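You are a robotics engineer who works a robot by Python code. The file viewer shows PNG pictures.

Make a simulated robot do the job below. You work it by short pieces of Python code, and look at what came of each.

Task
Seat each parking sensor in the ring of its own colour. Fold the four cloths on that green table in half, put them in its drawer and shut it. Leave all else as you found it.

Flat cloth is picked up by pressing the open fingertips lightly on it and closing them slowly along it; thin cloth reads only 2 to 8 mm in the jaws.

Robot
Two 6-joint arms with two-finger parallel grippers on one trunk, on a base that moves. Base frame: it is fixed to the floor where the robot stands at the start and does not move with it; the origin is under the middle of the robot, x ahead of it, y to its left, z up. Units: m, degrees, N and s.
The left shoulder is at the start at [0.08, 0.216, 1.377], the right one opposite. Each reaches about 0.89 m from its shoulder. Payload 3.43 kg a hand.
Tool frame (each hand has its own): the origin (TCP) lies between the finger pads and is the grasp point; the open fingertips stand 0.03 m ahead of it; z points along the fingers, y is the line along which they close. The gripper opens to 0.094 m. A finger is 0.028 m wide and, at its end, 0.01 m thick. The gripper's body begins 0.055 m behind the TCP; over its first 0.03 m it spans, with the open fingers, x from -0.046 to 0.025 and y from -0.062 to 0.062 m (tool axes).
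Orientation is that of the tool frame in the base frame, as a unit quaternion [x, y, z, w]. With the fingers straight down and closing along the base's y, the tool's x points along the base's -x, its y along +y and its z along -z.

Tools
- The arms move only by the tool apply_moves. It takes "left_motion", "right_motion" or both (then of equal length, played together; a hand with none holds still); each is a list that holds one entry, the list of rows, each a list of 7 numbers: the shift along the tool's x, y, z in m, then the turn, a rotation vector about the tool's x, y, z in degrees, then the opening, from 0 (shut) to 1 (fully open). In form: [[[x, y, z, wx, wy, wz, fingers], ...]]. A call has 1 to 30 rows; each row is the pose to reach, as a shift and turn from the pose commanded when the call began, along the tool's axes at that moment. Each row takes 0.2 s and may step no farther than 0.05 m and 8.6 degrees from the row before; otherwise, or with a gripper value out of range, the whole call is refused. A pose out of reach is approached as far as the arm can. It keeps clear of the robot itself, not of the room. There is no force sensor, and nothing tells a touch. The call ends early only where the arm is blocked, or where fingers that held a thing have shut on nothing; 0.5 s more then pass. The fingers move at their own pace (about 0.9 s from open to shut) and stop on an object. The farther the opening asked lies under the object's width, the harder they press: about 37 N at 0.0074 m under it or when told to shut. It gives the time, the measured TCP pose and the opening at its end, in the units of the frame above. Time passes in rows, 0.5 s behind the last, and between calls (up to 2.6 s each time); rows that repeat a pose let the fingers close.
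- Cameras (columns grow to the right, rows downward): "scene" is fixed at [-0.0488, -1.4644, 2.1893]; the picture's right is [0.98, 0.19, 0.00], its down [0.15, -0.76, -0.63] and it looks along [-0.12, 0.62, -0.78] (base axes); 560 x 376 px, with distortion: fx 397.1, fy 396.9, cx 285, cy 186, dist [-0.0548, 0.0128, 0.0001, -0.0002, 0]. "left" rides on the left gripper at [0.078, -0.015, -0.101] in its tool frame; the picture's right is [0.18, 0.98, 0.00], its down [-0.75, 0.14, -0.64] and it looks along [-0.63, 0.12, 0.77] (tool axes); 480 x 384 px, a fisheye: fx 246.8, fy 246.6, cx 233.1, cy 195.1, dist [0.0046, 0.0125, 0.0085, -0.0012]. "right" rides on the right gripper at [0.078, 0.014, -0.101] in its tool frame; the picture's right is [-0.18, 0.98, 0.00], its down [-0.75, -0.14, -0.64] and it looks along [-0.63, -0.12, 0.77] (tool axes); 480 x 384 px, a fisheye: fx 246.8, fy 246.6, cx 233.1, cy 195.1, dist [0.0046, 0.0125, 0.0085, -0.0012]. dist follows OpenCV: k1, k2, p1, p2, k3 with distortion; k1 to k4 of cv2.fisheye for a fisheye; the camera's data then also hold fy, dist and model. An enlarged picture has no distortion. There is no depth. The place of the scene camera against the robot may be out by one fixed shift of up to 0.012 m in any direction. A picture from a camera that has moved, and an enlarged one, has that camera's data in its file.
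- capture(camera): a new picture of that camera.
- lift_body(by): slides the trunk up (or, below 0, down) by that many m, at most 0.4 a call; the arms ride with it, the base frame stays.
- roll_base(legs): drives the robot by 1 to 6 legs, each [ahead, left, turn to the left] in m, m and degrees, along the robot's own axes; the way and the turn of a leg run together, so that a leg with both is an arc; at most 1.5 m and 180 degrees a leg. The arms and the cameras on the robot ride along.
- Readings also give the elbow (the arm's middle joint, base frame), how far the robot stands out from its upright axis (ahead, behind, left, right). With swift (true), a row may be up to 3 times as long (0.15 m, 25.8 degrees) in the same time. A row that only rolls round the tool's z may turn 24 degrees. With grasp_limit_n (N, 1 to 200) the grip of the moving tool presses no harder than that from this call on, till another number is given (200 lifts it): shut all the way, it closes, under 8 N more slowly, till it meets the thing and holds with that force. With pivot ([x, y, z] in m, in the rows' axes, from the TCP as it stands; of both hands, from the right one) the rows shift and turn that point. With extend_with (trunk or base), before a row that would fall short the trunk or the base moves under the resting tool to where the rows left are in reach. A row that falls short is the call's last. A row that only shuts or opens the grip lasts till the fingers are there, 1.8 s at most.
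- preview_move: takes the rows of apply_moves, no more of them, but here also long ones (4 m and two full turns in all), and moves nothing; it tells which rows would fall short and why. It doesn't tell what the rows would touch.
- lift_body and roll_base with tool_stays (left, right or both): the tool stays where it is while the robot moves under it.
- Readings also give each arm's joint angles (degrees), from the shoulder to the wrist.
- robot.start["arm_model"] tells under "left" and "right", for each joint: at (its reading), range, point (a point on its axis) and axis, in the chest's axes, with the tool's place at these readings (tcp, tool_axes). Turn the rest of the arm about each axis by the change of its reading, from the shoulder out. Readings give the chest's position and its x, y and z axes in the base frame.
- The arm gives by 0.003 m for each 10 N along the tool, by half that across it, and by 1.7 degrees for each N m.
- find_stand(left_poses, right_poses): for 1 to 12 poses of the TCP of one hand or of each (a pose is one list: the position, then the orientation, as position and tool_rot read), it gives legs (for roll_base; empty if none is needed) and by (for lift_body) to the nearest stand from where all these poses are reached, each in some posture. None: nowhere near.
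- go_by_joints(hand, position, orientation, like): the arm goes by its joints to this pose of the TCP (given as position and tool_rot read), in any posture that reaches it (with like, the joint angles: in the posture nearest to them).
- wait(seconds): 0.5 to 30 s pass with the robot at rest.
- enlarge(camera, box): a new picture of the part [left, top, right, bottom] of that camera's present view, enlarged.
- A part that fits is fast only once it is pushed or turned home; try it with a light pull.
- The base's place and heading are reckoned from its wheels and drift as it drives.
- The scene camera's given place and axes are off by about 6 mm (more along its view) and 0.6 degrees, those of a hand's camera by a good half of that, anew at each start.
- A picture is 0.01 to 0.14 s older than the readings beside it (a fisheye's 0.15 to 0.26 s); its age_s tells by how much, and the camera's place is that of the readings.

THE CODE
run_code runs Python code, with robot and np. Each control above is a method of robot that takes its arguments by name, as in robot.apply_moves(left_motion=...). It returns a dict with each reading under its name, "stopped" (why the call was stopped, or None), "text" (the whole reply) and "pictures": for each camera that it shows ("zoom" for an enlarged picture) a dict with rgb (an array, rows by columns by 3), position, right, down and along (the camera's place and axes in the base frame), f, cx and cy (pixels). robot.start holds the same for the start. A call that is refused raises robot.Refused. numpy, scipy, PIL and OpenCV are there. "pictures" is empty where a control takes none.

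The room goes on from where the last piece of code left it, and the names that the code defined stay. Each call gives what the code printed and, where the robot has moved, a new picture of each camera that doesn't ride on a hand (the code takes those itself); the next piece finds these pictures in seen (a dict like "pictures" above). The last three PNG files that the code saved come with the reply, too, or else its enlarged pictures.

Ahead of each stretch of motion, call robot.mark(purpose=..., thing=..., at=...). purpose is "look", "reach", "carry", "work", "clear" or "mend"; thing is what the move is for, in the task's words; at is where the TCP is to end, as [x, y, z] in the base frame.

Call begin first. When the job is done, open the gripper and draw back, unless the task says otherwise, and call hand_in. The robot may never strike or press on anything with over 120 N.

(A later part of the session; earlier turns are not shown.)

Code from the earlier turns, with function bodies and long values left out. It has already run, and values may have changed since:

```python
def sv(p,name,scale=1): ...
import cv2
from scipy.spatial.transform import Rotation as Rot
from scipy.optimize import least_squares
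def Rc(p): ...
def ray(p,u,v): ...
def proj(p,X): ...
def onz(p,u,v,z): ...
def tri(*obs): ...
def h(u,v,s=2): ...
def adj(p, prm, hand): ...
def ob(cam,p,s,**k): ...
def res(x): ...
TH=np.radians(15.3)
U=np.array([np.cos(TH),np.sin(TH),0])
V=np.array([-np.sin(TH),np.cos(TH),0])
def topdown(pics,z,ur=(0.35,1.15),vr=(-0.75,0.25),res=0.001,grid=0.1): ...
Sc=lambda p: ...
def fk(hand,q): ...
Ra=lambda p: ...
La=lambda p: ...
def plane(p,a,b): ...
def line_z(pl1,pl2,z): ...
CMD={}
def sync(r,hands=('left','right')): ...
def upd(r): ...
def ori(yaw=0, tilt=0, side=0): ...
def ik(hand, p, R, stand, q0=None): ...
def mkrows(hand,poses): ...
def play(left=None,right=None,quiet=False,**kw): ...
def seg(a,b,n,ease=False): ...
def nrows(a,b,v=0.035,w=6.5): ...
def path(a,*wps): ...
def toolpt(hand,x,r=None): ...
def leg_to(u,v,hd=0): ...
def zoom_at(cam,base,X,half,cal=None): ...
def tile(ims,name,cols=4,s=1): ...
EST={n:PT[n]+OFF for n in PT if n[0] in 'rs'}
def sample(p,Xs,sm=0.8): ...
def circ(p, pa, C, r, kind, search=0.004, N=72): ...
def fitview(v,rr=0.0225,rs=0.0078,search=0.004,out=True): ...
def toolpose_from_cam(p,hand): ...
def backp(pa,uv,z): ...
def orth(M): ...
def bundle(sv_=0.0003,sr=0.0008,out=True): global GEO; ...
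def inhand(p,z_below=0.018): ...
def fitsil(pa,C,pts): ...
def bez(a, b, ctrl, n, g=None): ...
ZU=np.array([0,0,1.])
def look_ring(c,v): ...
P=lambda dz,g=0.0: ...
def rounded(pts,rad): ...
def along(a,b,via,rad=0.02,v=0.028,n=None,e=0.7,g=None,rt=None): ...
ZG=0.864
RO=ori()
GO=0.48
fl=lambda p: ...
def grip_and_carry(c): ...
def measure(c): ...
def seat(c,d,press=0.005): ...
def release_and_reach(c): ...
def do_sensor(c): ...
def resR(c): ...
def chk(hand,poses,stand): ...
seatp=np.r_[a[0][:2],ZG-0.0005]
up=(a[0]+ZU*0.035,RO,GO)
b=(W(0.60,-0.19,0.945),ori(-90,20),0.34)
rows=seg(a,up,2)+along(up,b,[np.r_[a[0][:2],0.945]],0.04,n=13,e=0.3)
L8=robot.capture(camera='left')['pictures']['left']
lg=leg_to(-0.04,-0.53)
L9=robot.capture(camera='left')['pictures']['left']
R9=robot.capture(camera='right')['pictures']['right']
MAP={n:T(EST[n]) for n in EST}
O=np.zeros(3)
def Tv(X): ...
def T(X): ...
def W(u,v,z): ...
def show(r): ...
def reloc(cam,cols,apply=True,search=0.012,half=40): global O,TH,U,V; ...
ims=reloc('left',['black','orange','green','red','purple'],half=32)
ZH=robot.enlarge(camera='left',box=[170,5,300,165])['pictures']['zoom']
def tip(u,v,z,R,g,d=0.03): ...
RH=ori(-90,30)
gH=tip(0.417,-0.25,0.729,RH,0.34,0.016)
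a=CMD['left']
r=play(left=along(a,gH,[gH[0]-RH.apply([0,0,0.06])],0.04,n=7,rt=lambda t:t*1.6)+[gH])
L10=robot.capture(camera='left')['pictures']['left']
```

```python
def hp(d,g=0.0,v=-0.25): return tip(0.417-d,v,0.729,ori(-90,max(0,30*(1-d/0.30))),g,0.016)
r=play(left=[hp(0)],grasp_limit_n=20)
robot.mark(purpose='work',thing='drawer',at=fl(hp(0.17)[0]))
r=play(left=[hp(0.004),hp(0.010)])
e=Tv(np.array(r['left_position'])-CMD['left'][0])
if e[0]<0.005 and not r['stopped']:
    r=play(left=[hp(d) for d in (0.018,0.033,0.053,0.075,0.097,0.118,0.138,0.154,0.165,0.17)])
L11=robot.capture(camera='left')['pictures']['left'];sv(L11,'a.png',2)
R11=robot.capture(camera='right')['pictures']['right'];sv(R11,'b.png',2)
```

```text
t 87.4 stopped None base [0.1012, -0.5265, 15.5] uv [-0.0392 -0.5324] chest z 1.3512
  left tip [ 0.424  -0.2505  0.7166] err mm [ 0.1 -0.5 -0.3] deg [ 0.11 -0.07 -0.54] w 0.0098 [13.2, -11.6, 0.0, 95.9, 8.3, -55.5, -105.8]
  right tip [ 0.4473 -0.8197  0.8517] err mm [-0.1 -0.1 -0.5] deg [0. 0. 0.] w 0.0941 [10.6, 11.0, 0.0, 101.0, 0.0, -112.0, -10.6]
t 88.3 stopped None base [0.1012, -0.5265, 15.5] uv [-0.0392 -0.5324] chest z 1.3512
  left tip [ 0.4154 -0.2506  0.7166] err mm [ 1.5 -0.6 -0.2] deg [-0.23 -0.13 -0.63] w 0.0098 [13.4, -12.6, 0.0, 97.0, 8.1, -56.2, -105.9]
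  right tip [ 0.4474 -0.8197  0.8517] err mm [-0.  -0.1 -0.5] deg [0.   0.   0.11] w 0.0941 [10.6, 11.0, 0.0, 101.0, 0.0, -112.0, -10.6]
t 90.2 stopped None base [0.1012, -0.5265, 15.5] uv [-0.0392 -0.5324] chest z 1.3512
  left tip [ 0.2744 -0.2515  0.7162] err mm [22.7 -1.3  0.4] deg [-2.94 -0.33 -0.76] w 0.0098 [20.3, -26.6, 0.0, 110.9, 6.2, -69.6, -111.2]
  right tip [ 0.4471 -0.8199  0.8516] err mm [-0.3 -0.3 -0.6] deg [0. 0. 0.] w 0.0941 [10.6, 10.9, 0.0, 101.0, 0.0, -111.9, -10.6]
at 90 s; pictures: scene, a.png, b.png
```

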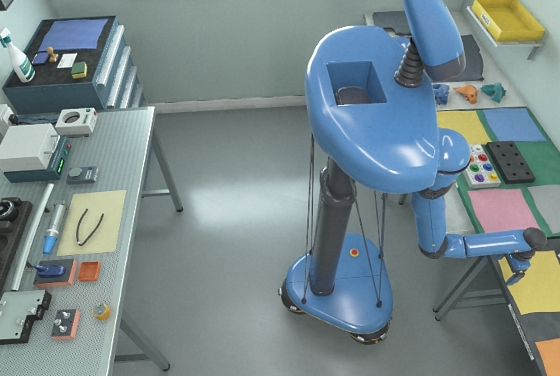

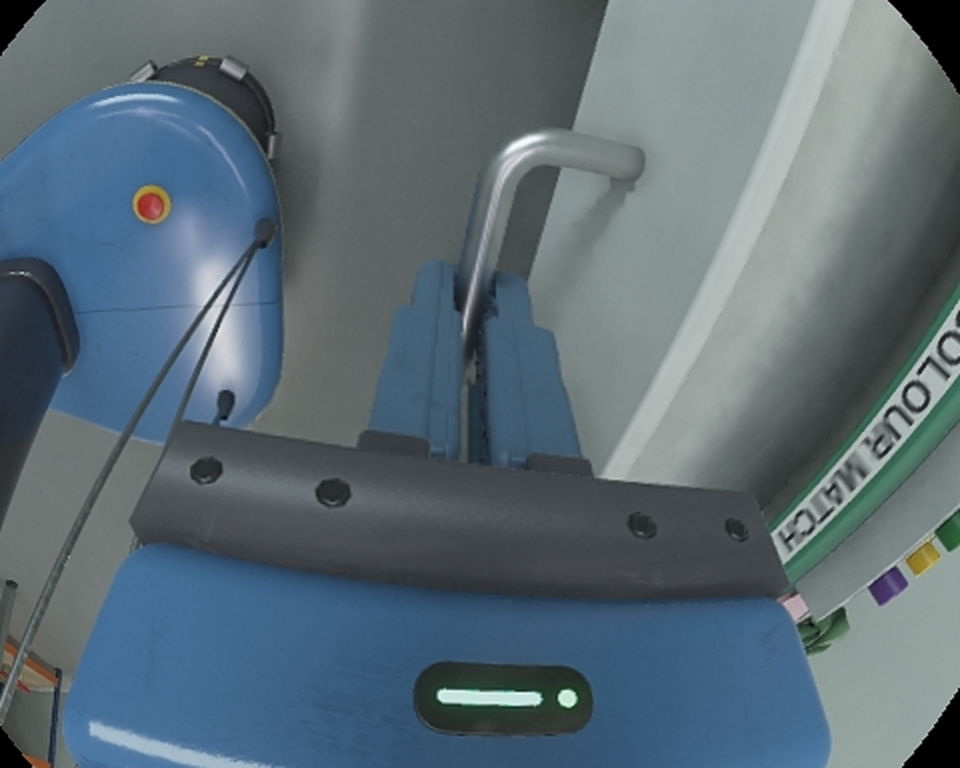

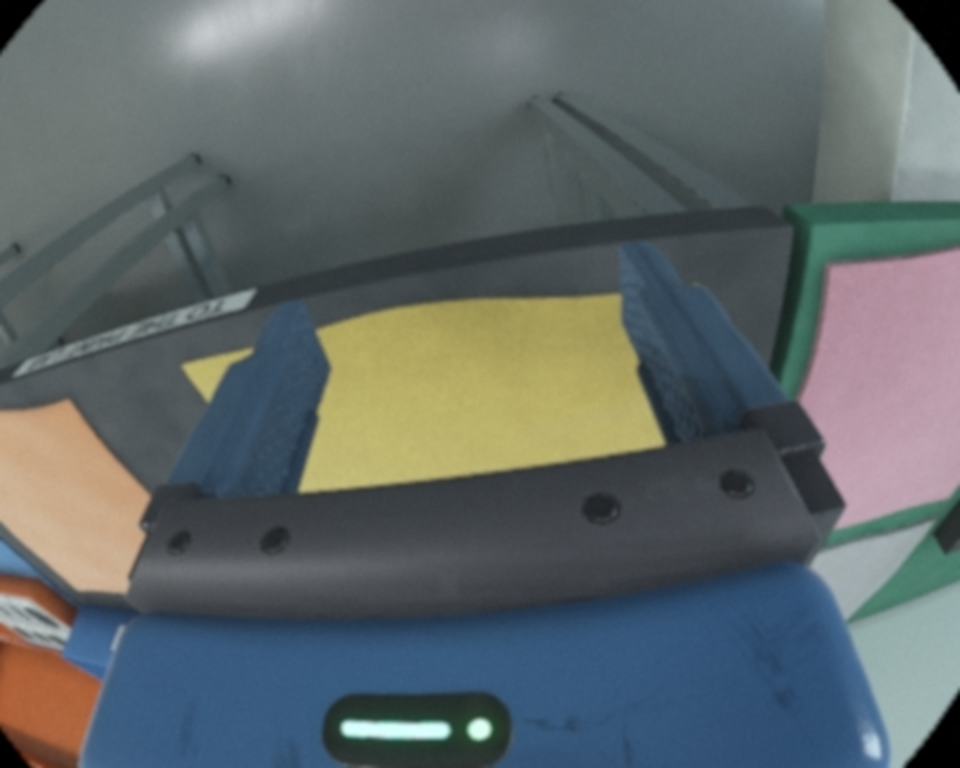

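```python
print(r['text']);print({k:v for k,v in r.items() if k not in('text','pictures')})
ZD=robot.enlarge(camera='left',box=[330,20,480,270])['pictures']['zoom'];sv(ZD,'a.png',2)
ZD2=robot.enlarge(camera='right',box=[370,0,480,120])['pictures']['zoom'];sv(ZD2,'b.png',2)
```

```text
time_s: 90.2
left_position: [0.3216, -0.1749, 0.745]
left_tool_rot: [0.596, 0.791, 0.108, 0.087]
left_gripper_width: 0.0098
left_joint angles: [20.3, -26.6, 0.0, 110.9, 6.2, -69.6, -111.2]
left_elbow: [0.014, -0.371, 1.011]
left hand out of reach, approached as far as the arm can: row 8 (row 8: the arm would meet the robot's body; short by 0.008 m and 1.0 degrees)
right_position: [0.6461, -0.6757, 0.8816]
right_tool_rot: [-0.136, 0.991, 0.0, 0.0]
right_gripper_width: 0.0941
right_joint angles: [10.6, 10.9, 0.0, 101.0, 0.0, -111.9, -10.6]
right_elbow: [0.339, -0.702, 1.003]
left joints allow a turn about the tool's z of: [60.0, -280.0]
trunk travel left (down, up): [-0.683, 0.157]
robot x, y, heading: [0.1012, -0.5265, 15.5]
stands out: [0.53, 0.41, 0.38, 0.35]
chest position: [0.0992, -0.5252, 1.3512]
chest axes: [[0.9635, 0.2678, 0.0001], [-0.2678, 0.9635, 0.0005], [0.0, -0.0005, 1.0]]
{'stopped': None, 'time_s': 90.2, 'left_position': [0.3216, -0.1749, 0.745], 'left_tool_rot': [0.596, 0.791, 0.108, 0.087], 'left_gripper_width': 0.0098, 'left_joint angles': [20.3, -26.6, 0.0, 110.9, 6.2, -69.6, -111.2], 'left_elbow': [0.014, -0.371, 1.011], 'left hand out of reach, approached as far as the arm can': "row 8 (row 8: the arm would meet the robot's body; short by 0.008 m and 1.0 degrees)", 'right_position': [0.6461, -0.6757, 0.8816], 'right_tool_rot': [-0.136, 0.991, 0.0, 0.0], 'right_gripper_width': 0.0941, 'right_joint angles': [10.6, 10.9, 0.0, 101.0, 0.0, -111.9, -10.6], 'right_elbow': [0.339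, -0.702, 1.003], "left joints allow a turn about the tool's z of": [60.0, -280.0], 'trunk travel left (down, up)': [-0.683, 0.157], 'robot x, y, heading': [0.1012, -0.5265, 15.5], 'stands out': [0.53, 0.41, 0.38, 0.35], 'chest position': [0.0992, -0.5252, 1.3512], 'chest axes': [[0.9635, 0.2678, 0.0001], [-0.2678, 0.9635, 0.0005], [0.0, -0.0005, 1.0]]}
at 90 s; pictures: a.png, b.png
```

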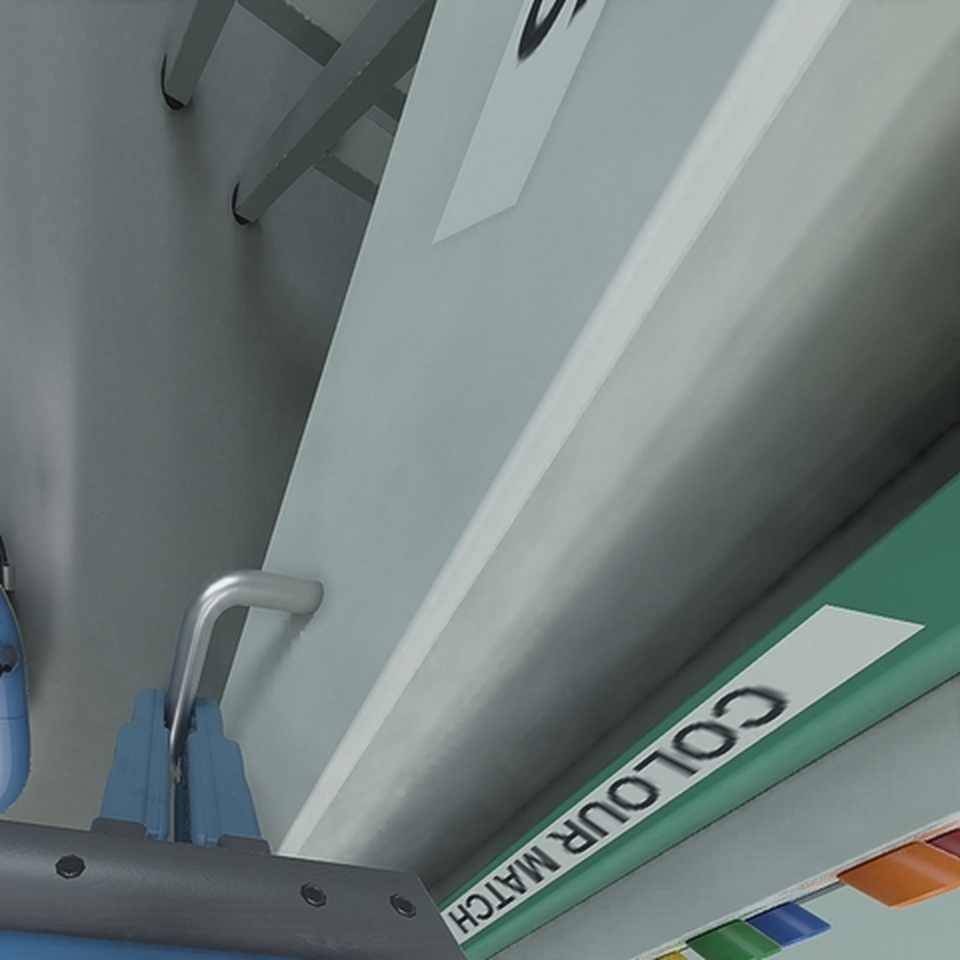

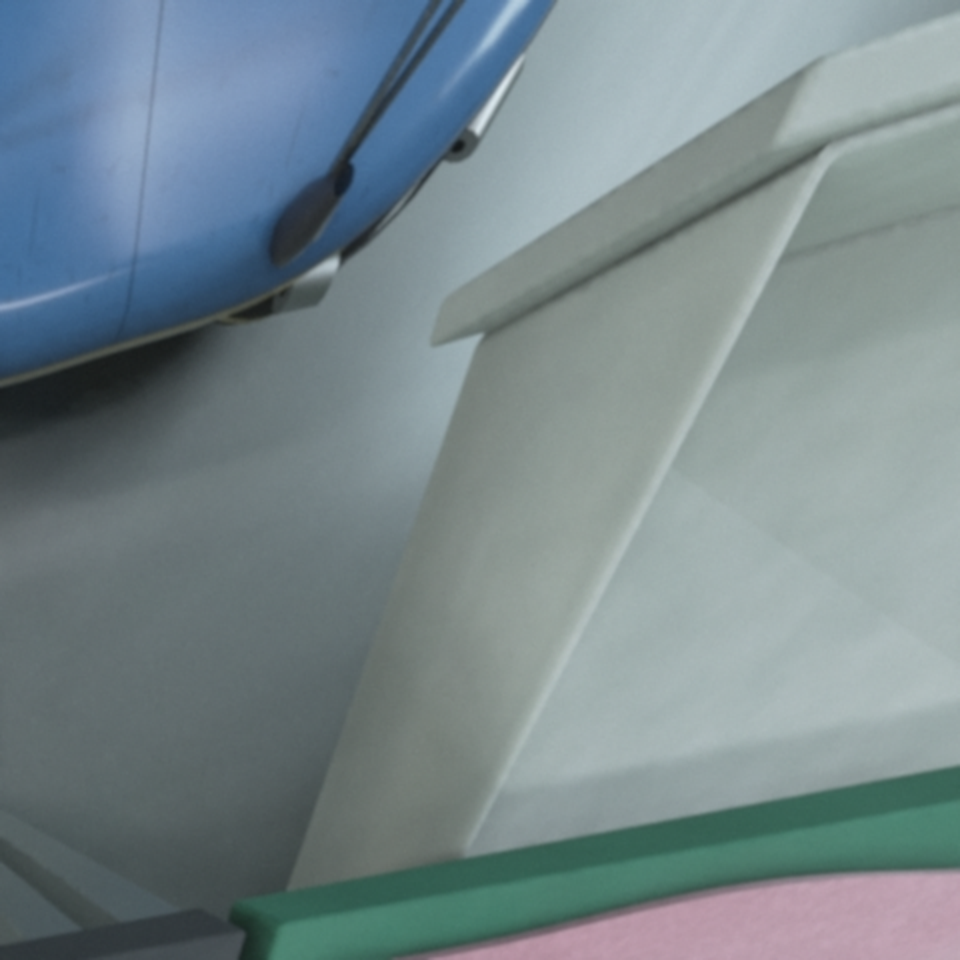

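```python
def play(left=None,right=None,quiet=False,**kw):
    n=len(left or right);r=None
    if left and right: assert len(left)==len(right)
    for i in range(0,n,30):
        a={k+'_motion':[mkrows(k,ps[i:i+30])] for k,ps in(('left',left),('right',right)) if ps}
        r=robot.apply_moves(**a,**kw);upd(r)
        for k,ps in(('left',left),('right',right)):
            if ps: CMD[k]=ps[i:i+30][-1]
        short=[k for k in r if 'out of reach' in k or 'short' in k]
        if r['stopped'] or short:
            print('!!',r['stopped'],[(k,r[k]) for k in short]);show(r);sync(r,[k for k,ps in(('left',left),('right',right)) if ps]);r['bad']=True;break
    if not quiet: show(r)
    return r
def prev(left=None,right=None):
    a={k+'_motion':[mkrows(k,ps)] for k,ps in(('left',left),('right',right)) if ps}
    r=robot.preview_move(**a);print(r['text']);return r
sync(r,['left'])
Rm=CMD['left'][1];bar=T(CMD['left'][0]+Rm.apply([0,0,0.016]));print('bar',bar,'d',0.417-bar[0])
uf=bar[0]+0.036
def onu(p,u_,v_,uu):
    o,d=ray(p,u_,v_);return T(o+d*(uu-T(o)[0])/(d@U))
def onv(p,u_,v_,vv):
    o,d=ray(p,u_,v_);return T(o+d*(vv-T(o)[1])/(d@V))
pa=Ra(ZD2)
print('front top outer',onu(pa,*h(826,57),uf),'front bottom outer',onu(pa,*h(445,300),uf))
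v_=onu(pa,*h(826,57),uf)[1]
print('front top inner',onv(pa,*h(775,150),v_),'bottom inner',onv(pa,*h(431,346),v_))
ui=onv(pa,*h(775,150),v_)[0]
print('side top',onu(pa,*h(826,150),ui),'side bottom',onu(pa,*h(483,334),ui),'floor line',onu(pa,*h(785,262),ui+0.002),onu(pa,*h(955,208),ui+0.002))
pa=La(ZD)
for z in(0.698,0.704): print('back wall',[T(onz(pa,*h(*q),z)) for q in[(958,423),(800,548),(640,668)]])
print('front top',onu(pa,*h(640,232),uf),T(onz(pa,*h(672,240),0.774)),'table edge bottom',onu(pa,*h(700,682),0.453),'top',onu(pa,*h(800,735),0.453))
```

```text
bar [ 0.2705 -0.2514  0.7296] d 0.14649048508193974
front top outer [ 0.3065 -0.5699  0.7404] front bottom outer [ 0.3065 -0.5706  0.6505]
front top inner [ 0.3165 -0.5699  0.7392] bottom inner [ 0.3158 -0.5699  0.6498]
side top [ 0.3165 -0.5487  0.7298] side bottom [ 0.3165 -0.5534  0.6503] floor line [ 0.3185 -0.4567  0.6456] [ 0.3185 -0.4211  0.6544]
back wall [array([ 0.6441, -0.0812,  0.698 ]), array([ 0.6282, -0.1357,  0.698 ]), array([ 0.5979, -0.2091,  0.698 ])]
back wall [array([ 0.6263, -0.0852,  0.704 ]), array([ 0.6111, -0.1374,  0.704 ]), array([ 0.5821, -0.2076,  0.704 ])]
front top [ 0.3065 -0.1355  0.7674] [ 0.3051 -0.138   0.774 ] table edge bottom [ 0.453  -0.1932  0.7699] top [ 0.453  -0.1971  0.7987]
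at 90 s; pictures: none, as the robot has not moved
```

```python
for dv in(0.05,0.07,0.10):
    print(dv);prev(left=[hp(d,v=-0.25-dv) for d in(0.147,0.18,0.21,0.24,0.27,0.29,0.31,0.33)])
dv=0.07
Lr=[tip(0.3,-0.3,0.9,ori(-90),0)]+[tip(u,v+0.08-dv,z,ori(-90,t),0) for u,v,z,t in[(0.598,-0.53,0.86,0),(0.598,-0.53,0.803,0),(0.598,-0.53,0.93,0),(0.5,-0.53,0.87,25),(0.42,-0.43,0.86,25),(0.32,-0.43,0.72,25),(0.3,-0.43,0.84,10),(0.2,-0.43,0.72,5)]]
Rr=[tip(0.45,-0.75,0.9,ori(90),0)]+[tip(u,v-0.08-dv,z,ori(90,t),0) for u,v,z,t in[(0.598,-0.53,0.86,0),(0.598,-0.53,0.803,0),(0.598,-0.53,0.93,0),(0.5,-0.53,0.87,25),(0.42,-0.43,0.86,25),(0.32,-0.43,0.72,25),(0.3,-0.43,0.84,10),(0.2,-0.43,0.72,5)]]
prev(left=Lr,right=Rr);
```

```text
0.05
left hand would fall short: row 8 (row 8: the arm would meet the robot's body; short by 0.019 m and 0.0 degrees; no clear posture reaches the last pose from here; it does with the base 0.1 m ahead and 0.0 to the left; it does with the tool turned by [-4.0, 15.0, 0.0] degrees about the base axes; with extend_with the robot looks for a place from which the rows are in reach)
0.07
every row is in reach
0.1
every row is in reach
left hand would fall short: row 1, 2 (row 1: joint 5 at its end (1 is at the shoulder); short by 0.031 m and 2.0 degrees; another posture of the arm reaches the last pose; with extend_with the robot looks for a place from which the rows are in reach)
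right hand would fall short: row 1, 2 (row 1: joint 5 at its end (1 is at the shoulder); short by 0.047 m and 49.0 degrees; another posture of the arm reaches the last pose; with extend_with the robot looks for a place from which the rows are in reach)
at 90 s; pictures: scene
```

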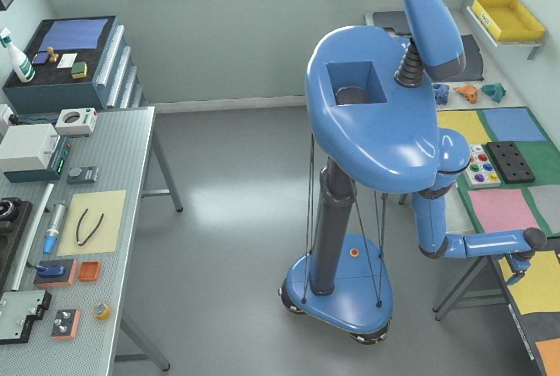

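```python
robot.mark(purpose='work',thing='drawer',at=fl(hp(0.30)[0]))
lg=leg_to(-0.042,-0.457);print(lg)
r=robot.roll_base(legs=[lg],tool_stays='left');upd(r);sync(r);show(r);print([l for l in r['text'].split('\n') if 'stay' in l or 'short' in l])
ZD=robot.enlarge(camera='left',box=[330,20,480,270])['pictures']['zoom'];sv(ZD,'a.png',2)
ZD2=robot.enlarge(camera='right',box=[330,0,480,120])['pictures']['zoom'];sv(ZD2,'b.png',2)
Rm=CMD['left'][1];bar=T(CMD['left'][0]+Rm.apply([0,0,0.016]));print('bar',bar,'d',0.417-bar[0])
```

```text
[-0.0026858344121875573, 0.07536695572986292, -0.21598885251815428]
t 92.2 stopped None base [0.0748, -0.4501, 14.8] uv [-0.0445 -0.4517] chest z 1.3512
  left tip [ 0.2743 -0.2504  0.716 ] err mm [0. 0. 0.] deg [0. 0. 0.] w 0.0098 [-4.1, -27.9, 0.0, 111.7, -1.2, -68.4, -84.9]
  right tip [ 0.4424 -0.7455  0.8516] err mm [0. 0. 0.] deg [0. 0. 0.] w 0.0941 [10.6, 10.9, 0.0, 101.1, 0.0, -112.0, -10.6]
[]
bar [ 0.2705 -0.2504  0.7295] d 0.14645099487713442
at 92 s; pictures: scene, a.png, b.png
```

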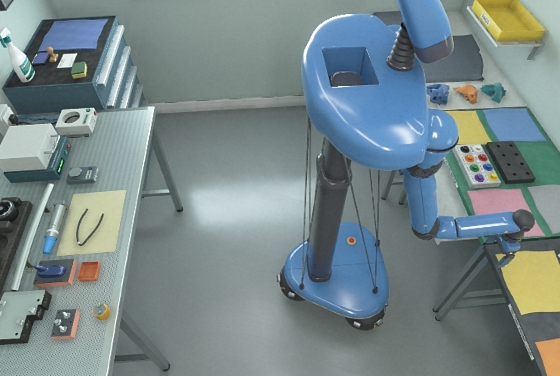

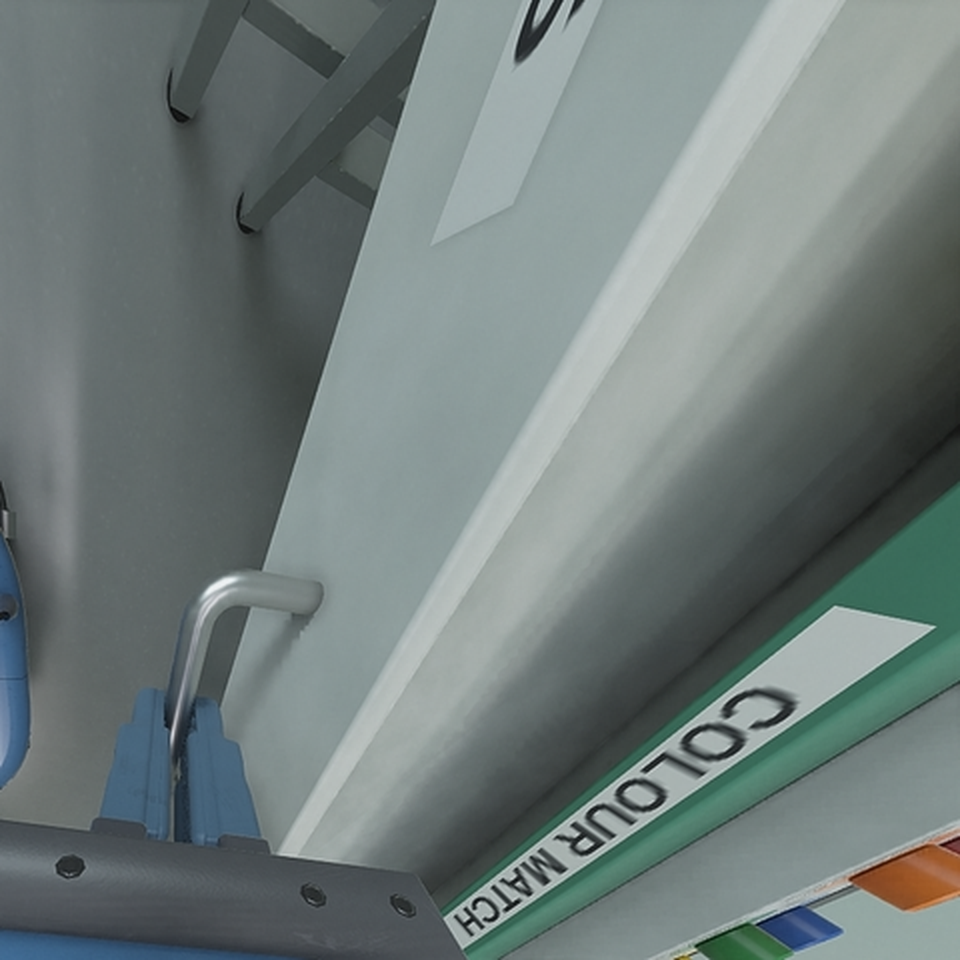

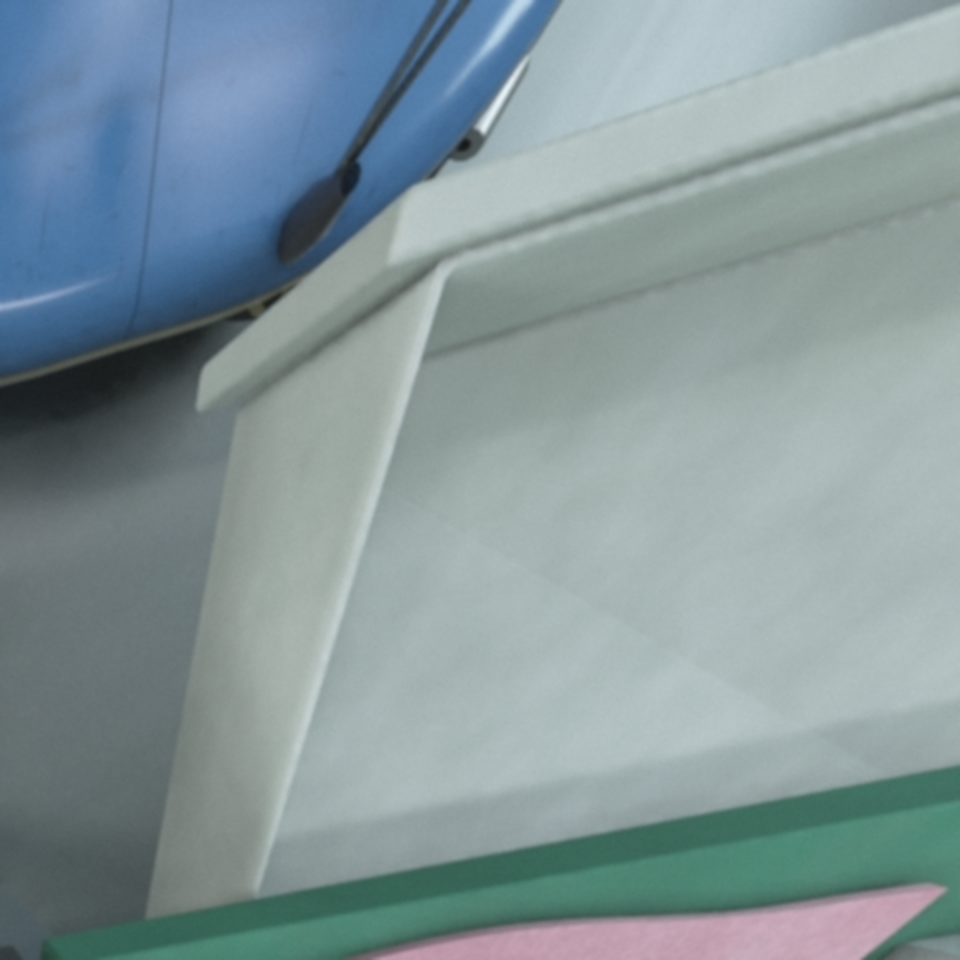

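```python
pa=Ra(ZD2)
a1=T(onz(pa,*h(412,187),0.772));a2=T(onz(pa,*h(387,267),0.772));print('front top outer/inner',a1,a2)
print('bottom',onv(pa,*h(204,367),a1[1]),onv(pa,*h(196,413),a1[1]))
for z in (0.755,0.76,0.765): print('side top',z,T(onz(pa,*h(445,266),z)),T(onz(pa,*h(260,885),z)))
for z in (0.695,0.70,0.705): print('floor line',z,T(onz(pa,*h(428,358),z)),T(onz(pa,*h(955,200),z)))
im=topdown([La(ZD)],0.70,ur=(0.3,1.0),vr=(-0.45,0.1),res=0.0008,grid=0.05)
im2=(255*np.clip(ZD['rgb'][150:,200:]/110.,0,1)).astype(np.uint8)
tile([(255*np.clip(im/130.,0,1)).astype(np.uint8)],'a.png',1);tile([im2],'b.png',1,3)
```

```text
front top outer/inner [ 0.3114 -0.5967  0.772 ] [ 0.3205 -0.5974  0.772 ]
bottom [ 0.3112 -0.5967  0.6941] [ 0.3202 -0.5967  0.6935]
side top 0.755 [ 0.3191 -0.5733  0.755 ] [ 0.4573 -0.5715  0.755 ]
side top 0.76 [ 0.3201 -0.5768  0.76  ] [ 0.4553 -0.5751  0.76  ]
side top 0.765 [ 0.3212 -0.5803  0.765 ] [ 0.4534 -0.5786  0.765 ]
floor line 0.695 [ 0.3229 -0.528   0.695 ] [ 0.3215 -0.3948  0.695 ]
floor line 0.7 [ 0.3237 -0.5316  0.7   ] [ 0.3223 -0.4006  0.7   ]
floor line 0.705 [ 0.3245 -0.5351  0.705 ] [ 0.3231 -0.4065  0.705 ]
at 92 s; pictures: a.png, b.png
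```

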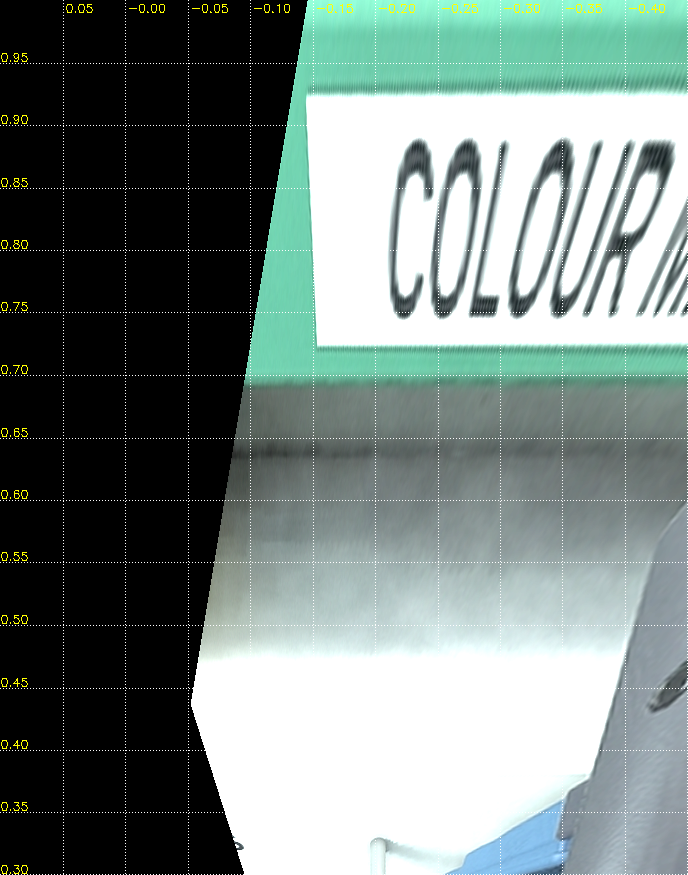

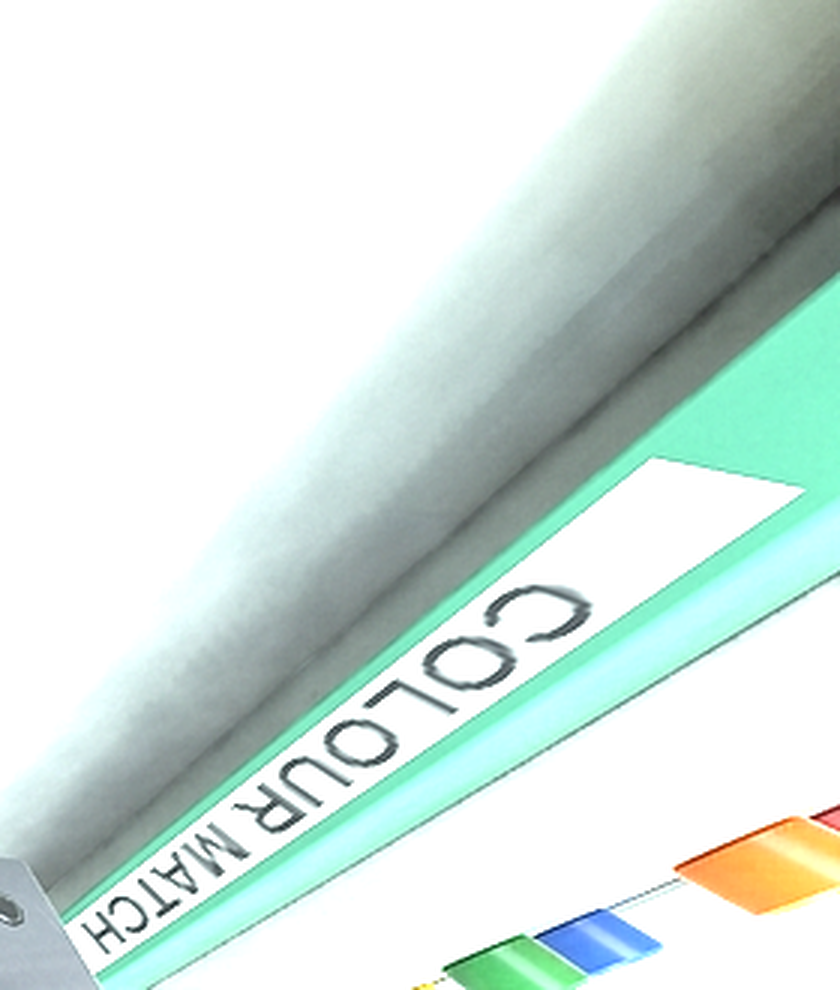

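```python
def dnow(r):
    return 0.417-T(np.array(r['left_position'])+Rot.from_quat(r['left_tool_rot']).apply([0,0,0.016]))[0]
r=play(left=[hp(d) for d in(0.154,0.17,0.19,0.208,0.22,0.227)],quiet=True);print(dnow(r),r['left_gripper_width'])
d=0.227
while d-dnow(r)<0.004 and d<0.295 and r['left_gripper_width']<0.012 and not r.get('bad'):
    d+=0.012;r=play(left=[hp(d)],quiet=True);print(round(d,3),dnow(r),r['left_gripper_width'])
show(r)
L12=robot.capture(camera='left')['pictures']['left'];sv(L12,'a.png',2)
```

```text
0.2258095785232062 0.0098
0.239 0.23881630305411208 0.0098
0.251 0.25043362115997325 0.0098
0.263 0.2625928181036474 0.0098
0.275 0.27499091872340264 0.0098
0.287 0.2872798359860852 0.0098
0.299 0.29886817785169845 0.0098
t 97.7 stopped None base [0.0749, -0.4504, 14.8] uv [-0.0445 -0.452 ] chest z 1.3512
  left tip [ 0.1182 -0.2511  0.716 ] err mm [ 0.1 -1.1  1. ] deg [-0.22 -0.04 -0.72] w 0.0098 [-9.3, -42.8, 0.0, 119.5, 0.0, -76.4, -79.9]
  right tip [ 0.4423 -0.7456  0.8517] err mm [-0.  -0.1  0.1] deg [0. 0. 0.] w 0.0941 [10.6, 10.9, 0.0, 101.1, 0.0, -112.0, -10.6]
at 98 s; pictures: scene, a.png
```

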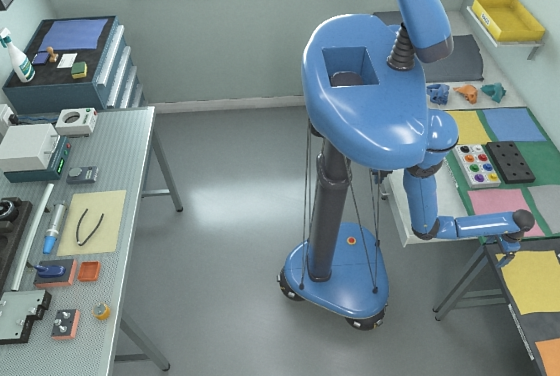

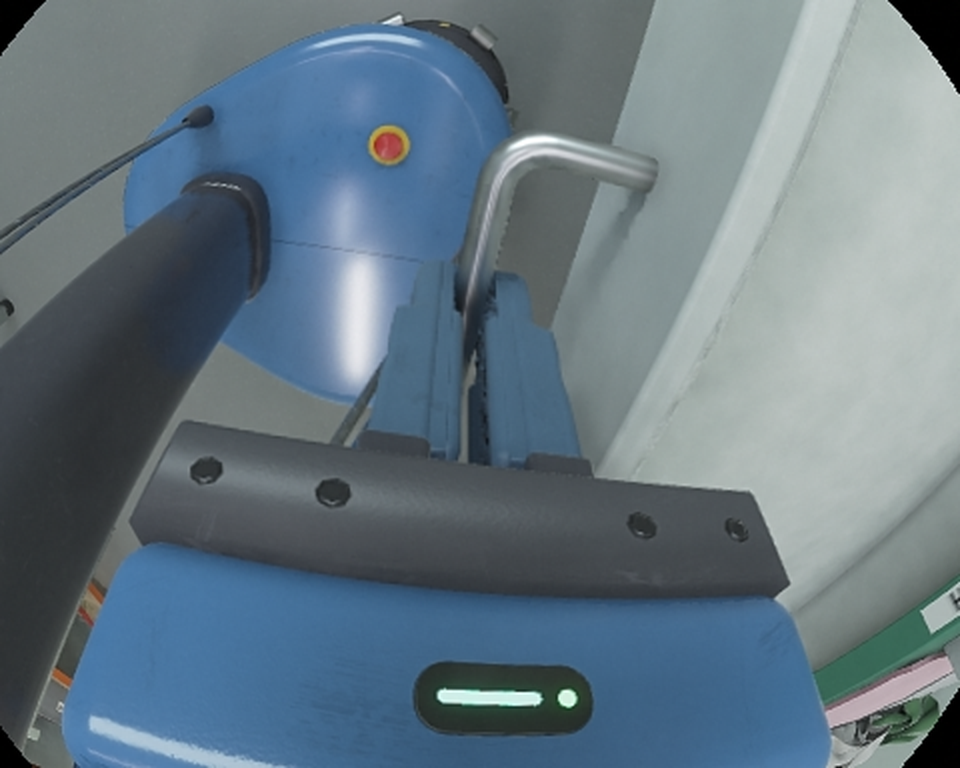

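```python
def tippath(hand,way,n,rad=0.05,e=0.6):
    # way: list of (u,v,z,yaw,tilt,grip[,side]) for the fingertip point; the first is the present pose
    way=[list(w)+[0]*(7-len(w)) for w in way];Wp=np.array(way,float);P=Wp[:,:3]
    Q=rounded(list(P),rad) if len(P)>2 else P
    s=np.r_[0,np.cumsum(np.linalg.norm(np.diff(Q,axis=0),axis=1))];sw=np.r_[0,np.cumsum(np.linalg.norm(np.diff(P,axis=0),axis=1))];sw/=sw[-1];out=[]
    for i in range(1,n+1):
        t=i/n;t=(1-e)*t+e*(3*t*t-2*t**3)
        p=[np.interp(t*s[-1],s,Q[:,k]) for k in range(3)];y,tl,g,sd=[np.interp(t,sw,Wp[:,k]) for k in(3,4,5,6)]
        out.append(tip(*p,ori(y,tl,sd),float(g)))
    return out
def here(hand,yaw,tilt,g=None,side=0):
    p,R,g0=CMD[hand];return (*T(p+R.apply([0,0,.03])),yaw,tilt,g0 if g is None else g,side)
def steps(hand,rows):
    ps=[CMD[hand]]+rows
    return round(max(np.linalg.norm(b[0]-a[0]) for a,b in zip(ps,ps[1:])),3),round(max(np.degrees((a[1].inv()*b[1]).magnitude()) for a,b in zip(ps,ps[1:])),1)
GP=0.55
robot.mark(purpose='clear',thing='drawer handle',at=fl(W(0.118,-0.25,0.83)))
a=CMD['left'];play(left=[(a[0],a[1],0.32)],quiet=True)
Lr=tippath('left',[here('left',-90,0),(0.12,-0.25,0.825,-90,0,0.32),(0.44,-0.45,0.855,-90,10,GP),(0.598,-0.452,0.845,-90,0,GP)],18)
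Rr=tippath('right',[here('right',0,0),(0.52,-0.68,0.862,45,6,0.8),(0.598,-0.606,0.845,90,0,GP)],18,e=0.4)
print(steps('left',Lr),steps('right',Rr));p=prev(left=Lr,right=Rr)
if 'every row is in reach' in p['text'] and 'fall short' not in p['text']:
    robot.mark(purpose='reach',thing='pink cloth',at=fl(W(0.598,-0.452,0.833)))
    r=play(left=Lr+[Lr[-1]]*2,right=Rr+[Rr[-1]]*2)
    L13=robot.capture(camera='left')['pictures']['left'];R13=robot.capture(camera='right')['pictures']['right']
    tile([L13['rgb'],R13['rgb']],'a.png',2,2)
    tile([topdown([La(L13)],0.805,(0.40,0.85),(-0.72,-0.33),0.0005,0.05),topdown([Ra(R13)],0.805,(0.40,0.85),(-0.72,-0.33),0.0005,0.05)],'b.png',2)
```

```text
(np.float64(0.045), np.float64(2.4)) (np.float64(0.014), np.float64(6.2))
every row is in reach
t 102.9 stopped None base [0.0748, -0.4505, 14.8] uv [-0.0446 -0.4521] chest z 1.3512
  left tip [ 0.5981 -0.452   0.8445] err mm [ 0.1 -0.  -0.5] deg [ 0.16  0.02 -0.08] w 0.0518 [-20.8, 45.5, 0.0, 43.2, 0.0, -88.8, -68.9]
  right tip [ 0.598  -0.6062  0.845 ] err mm [-0.1 -0.1  0. ] deg [ 0.14  0.18 -0.08] w 0.0521 [-6.5, 36.5, 0.0, 59.8, -0.2, -96.3, -83.7]
at 103 s; pictures: scene, a.png, b.png
```

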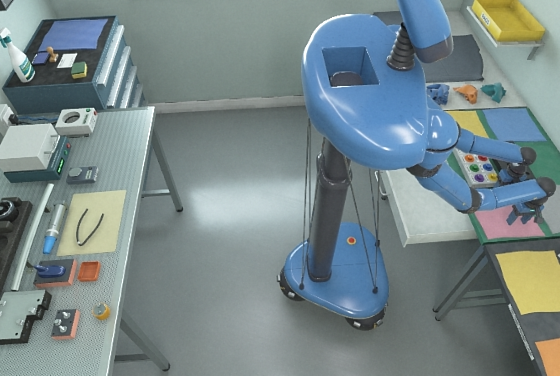

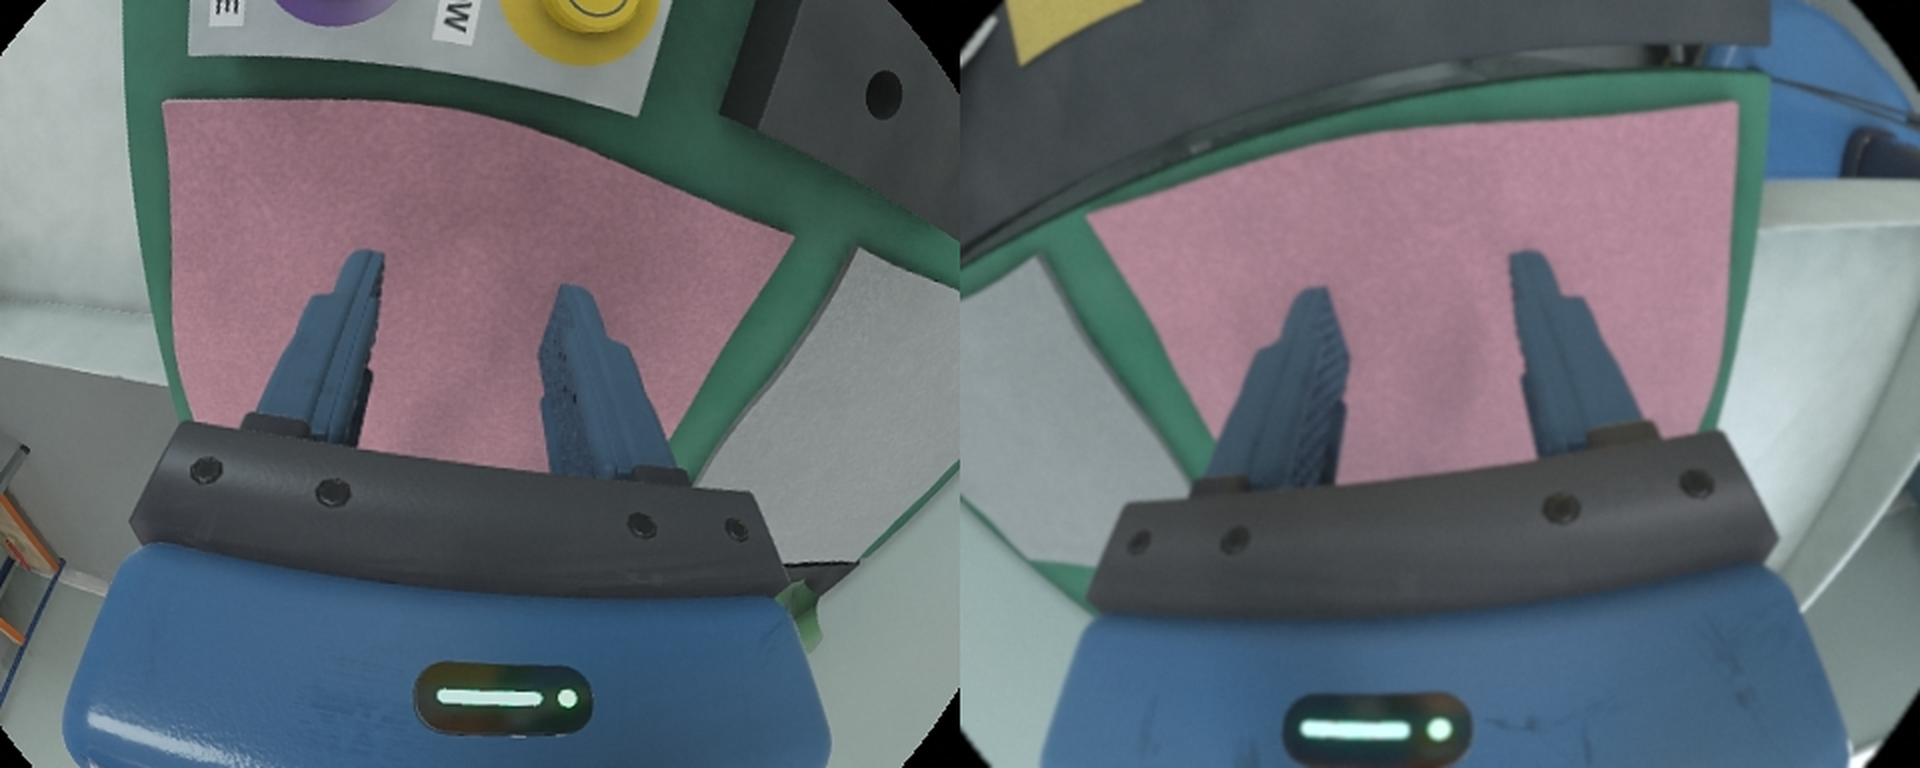

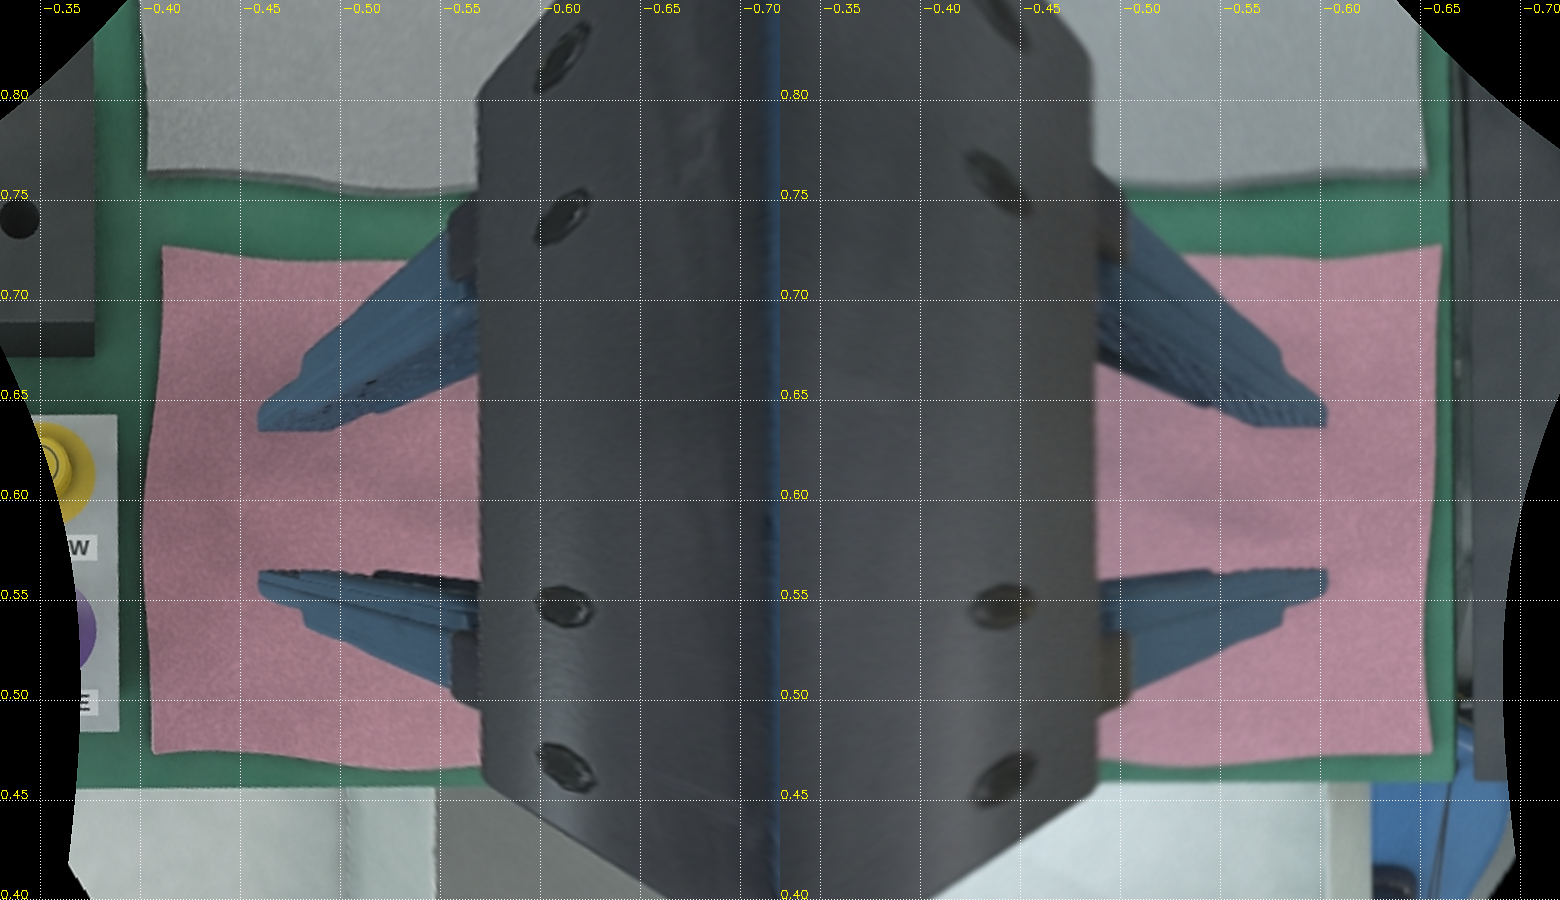

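```python
def both(u,z,g,tilt=0,vc=-0.53,hw=0.078,du=0):
    return tip(u+du,vc+hw,z,ori(-90,tilt),g),tip(u-du,vc-hw,z,ori(90,tilt),g)
def play2(ps,**kw): return play(left=[p[0] for p in ps],right=[p[1] for p in ps],**kw)
def prev2(ps): return prev(left=[p[0] for p in ps],right=[p[1] for p in ps])
def pics(name='a.png',s=2):
    global LP,RP
    LP=robot.capture(camera='left')['pictures']['left'];RP=robot.capture(camera='right')['pictures']['right']
    tile([LP['rgb'],RP['rgb']],name,2,s)
ps=[both(0.599,z,GP) for z in(0.832,0.817,0.808,0.804,0.8022,0.8022)]
prev2(ps)
r=play2(ps,grasp_limit_n=200);pics()
```

```text
every row is in reach
t 104.3 stopped None base [0.0748, -0.4505, 14.8] uv [-0.0446 -0.4521] chest z 1.3513
  left tip [ 0.5992 -0.452   0.8039] err mm [0.2 0.  1.7] deg [ 0.    0.   -0.08] w 0.0518 [-20.8, 50.1, 0.0, 26.5, 0.0, -76.7, -69.0]
  right tip [ 0.5989 -0.608   0.8044] err mm [-0.2  0.1  2.2] deg [ 0.14  0.18 -0.08] w 0.0521 [-6.3, 37.5, 0.0, 50.6, -0.2, -88.1, -83.8]
at 104 s; pictures: scene, a.png
```

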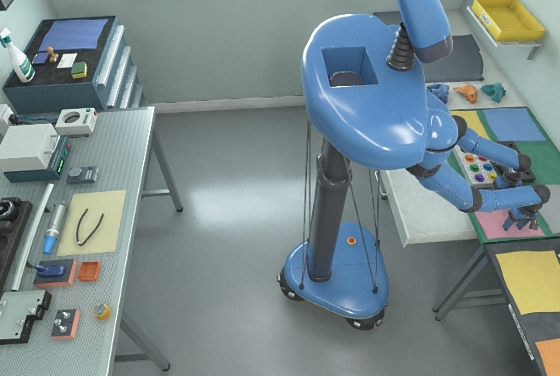

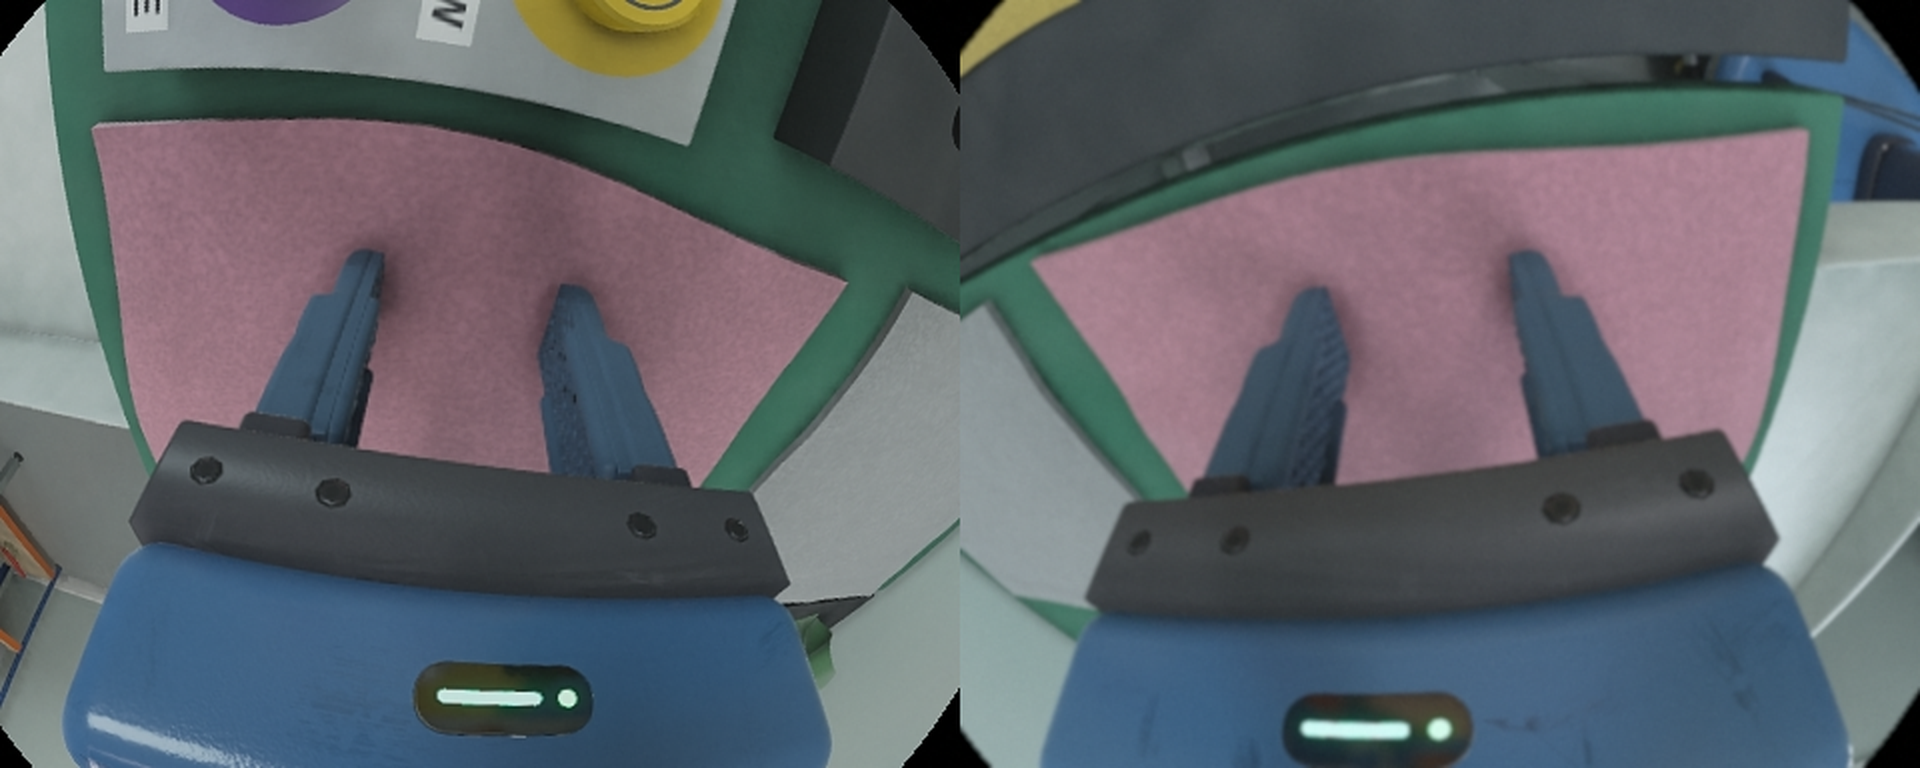

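```python
robot.mark(purpose='work',thing='pink cloth',at=fl(both(0.599,0.8022,0)[0][0]))
ps=[both(0.599,0.8024,g) for g in(0.47,0.39,0.31,0.23,0.15,0.0)]
r=play2(ps);pics()
Zs=robot.enlarge(camera='scene',box=[465,175,560,245])['pictures']['zoom'];sv(Zs,'b.png',2)
```

```text
t 108.6 stopped None base [0.0749, -0.4505, 14.8] uv [-0.0445 -0.4521] chest z 1.3512
  left tip [ 0.5995 -0.4526  0.8041] err mm [ 0.7 -0.5  1.7] deg [ 0.34 -0.12 -0.24] w 0.0046 [-20.7, 50.9, 0.0, 25.1, 0.3, -76.3, -69.1]
  right tip [ 0.5995 -0.6075  0.8043] err mm [0.3 0.5 1.9] deg [0.32 0.04 0.01] w 0.0043 [-6.3, 37.4, 0.0, 50.8, -0.1, -87.9, -83.8]
at 109 s; pictures: scene, a.png, b.png
```

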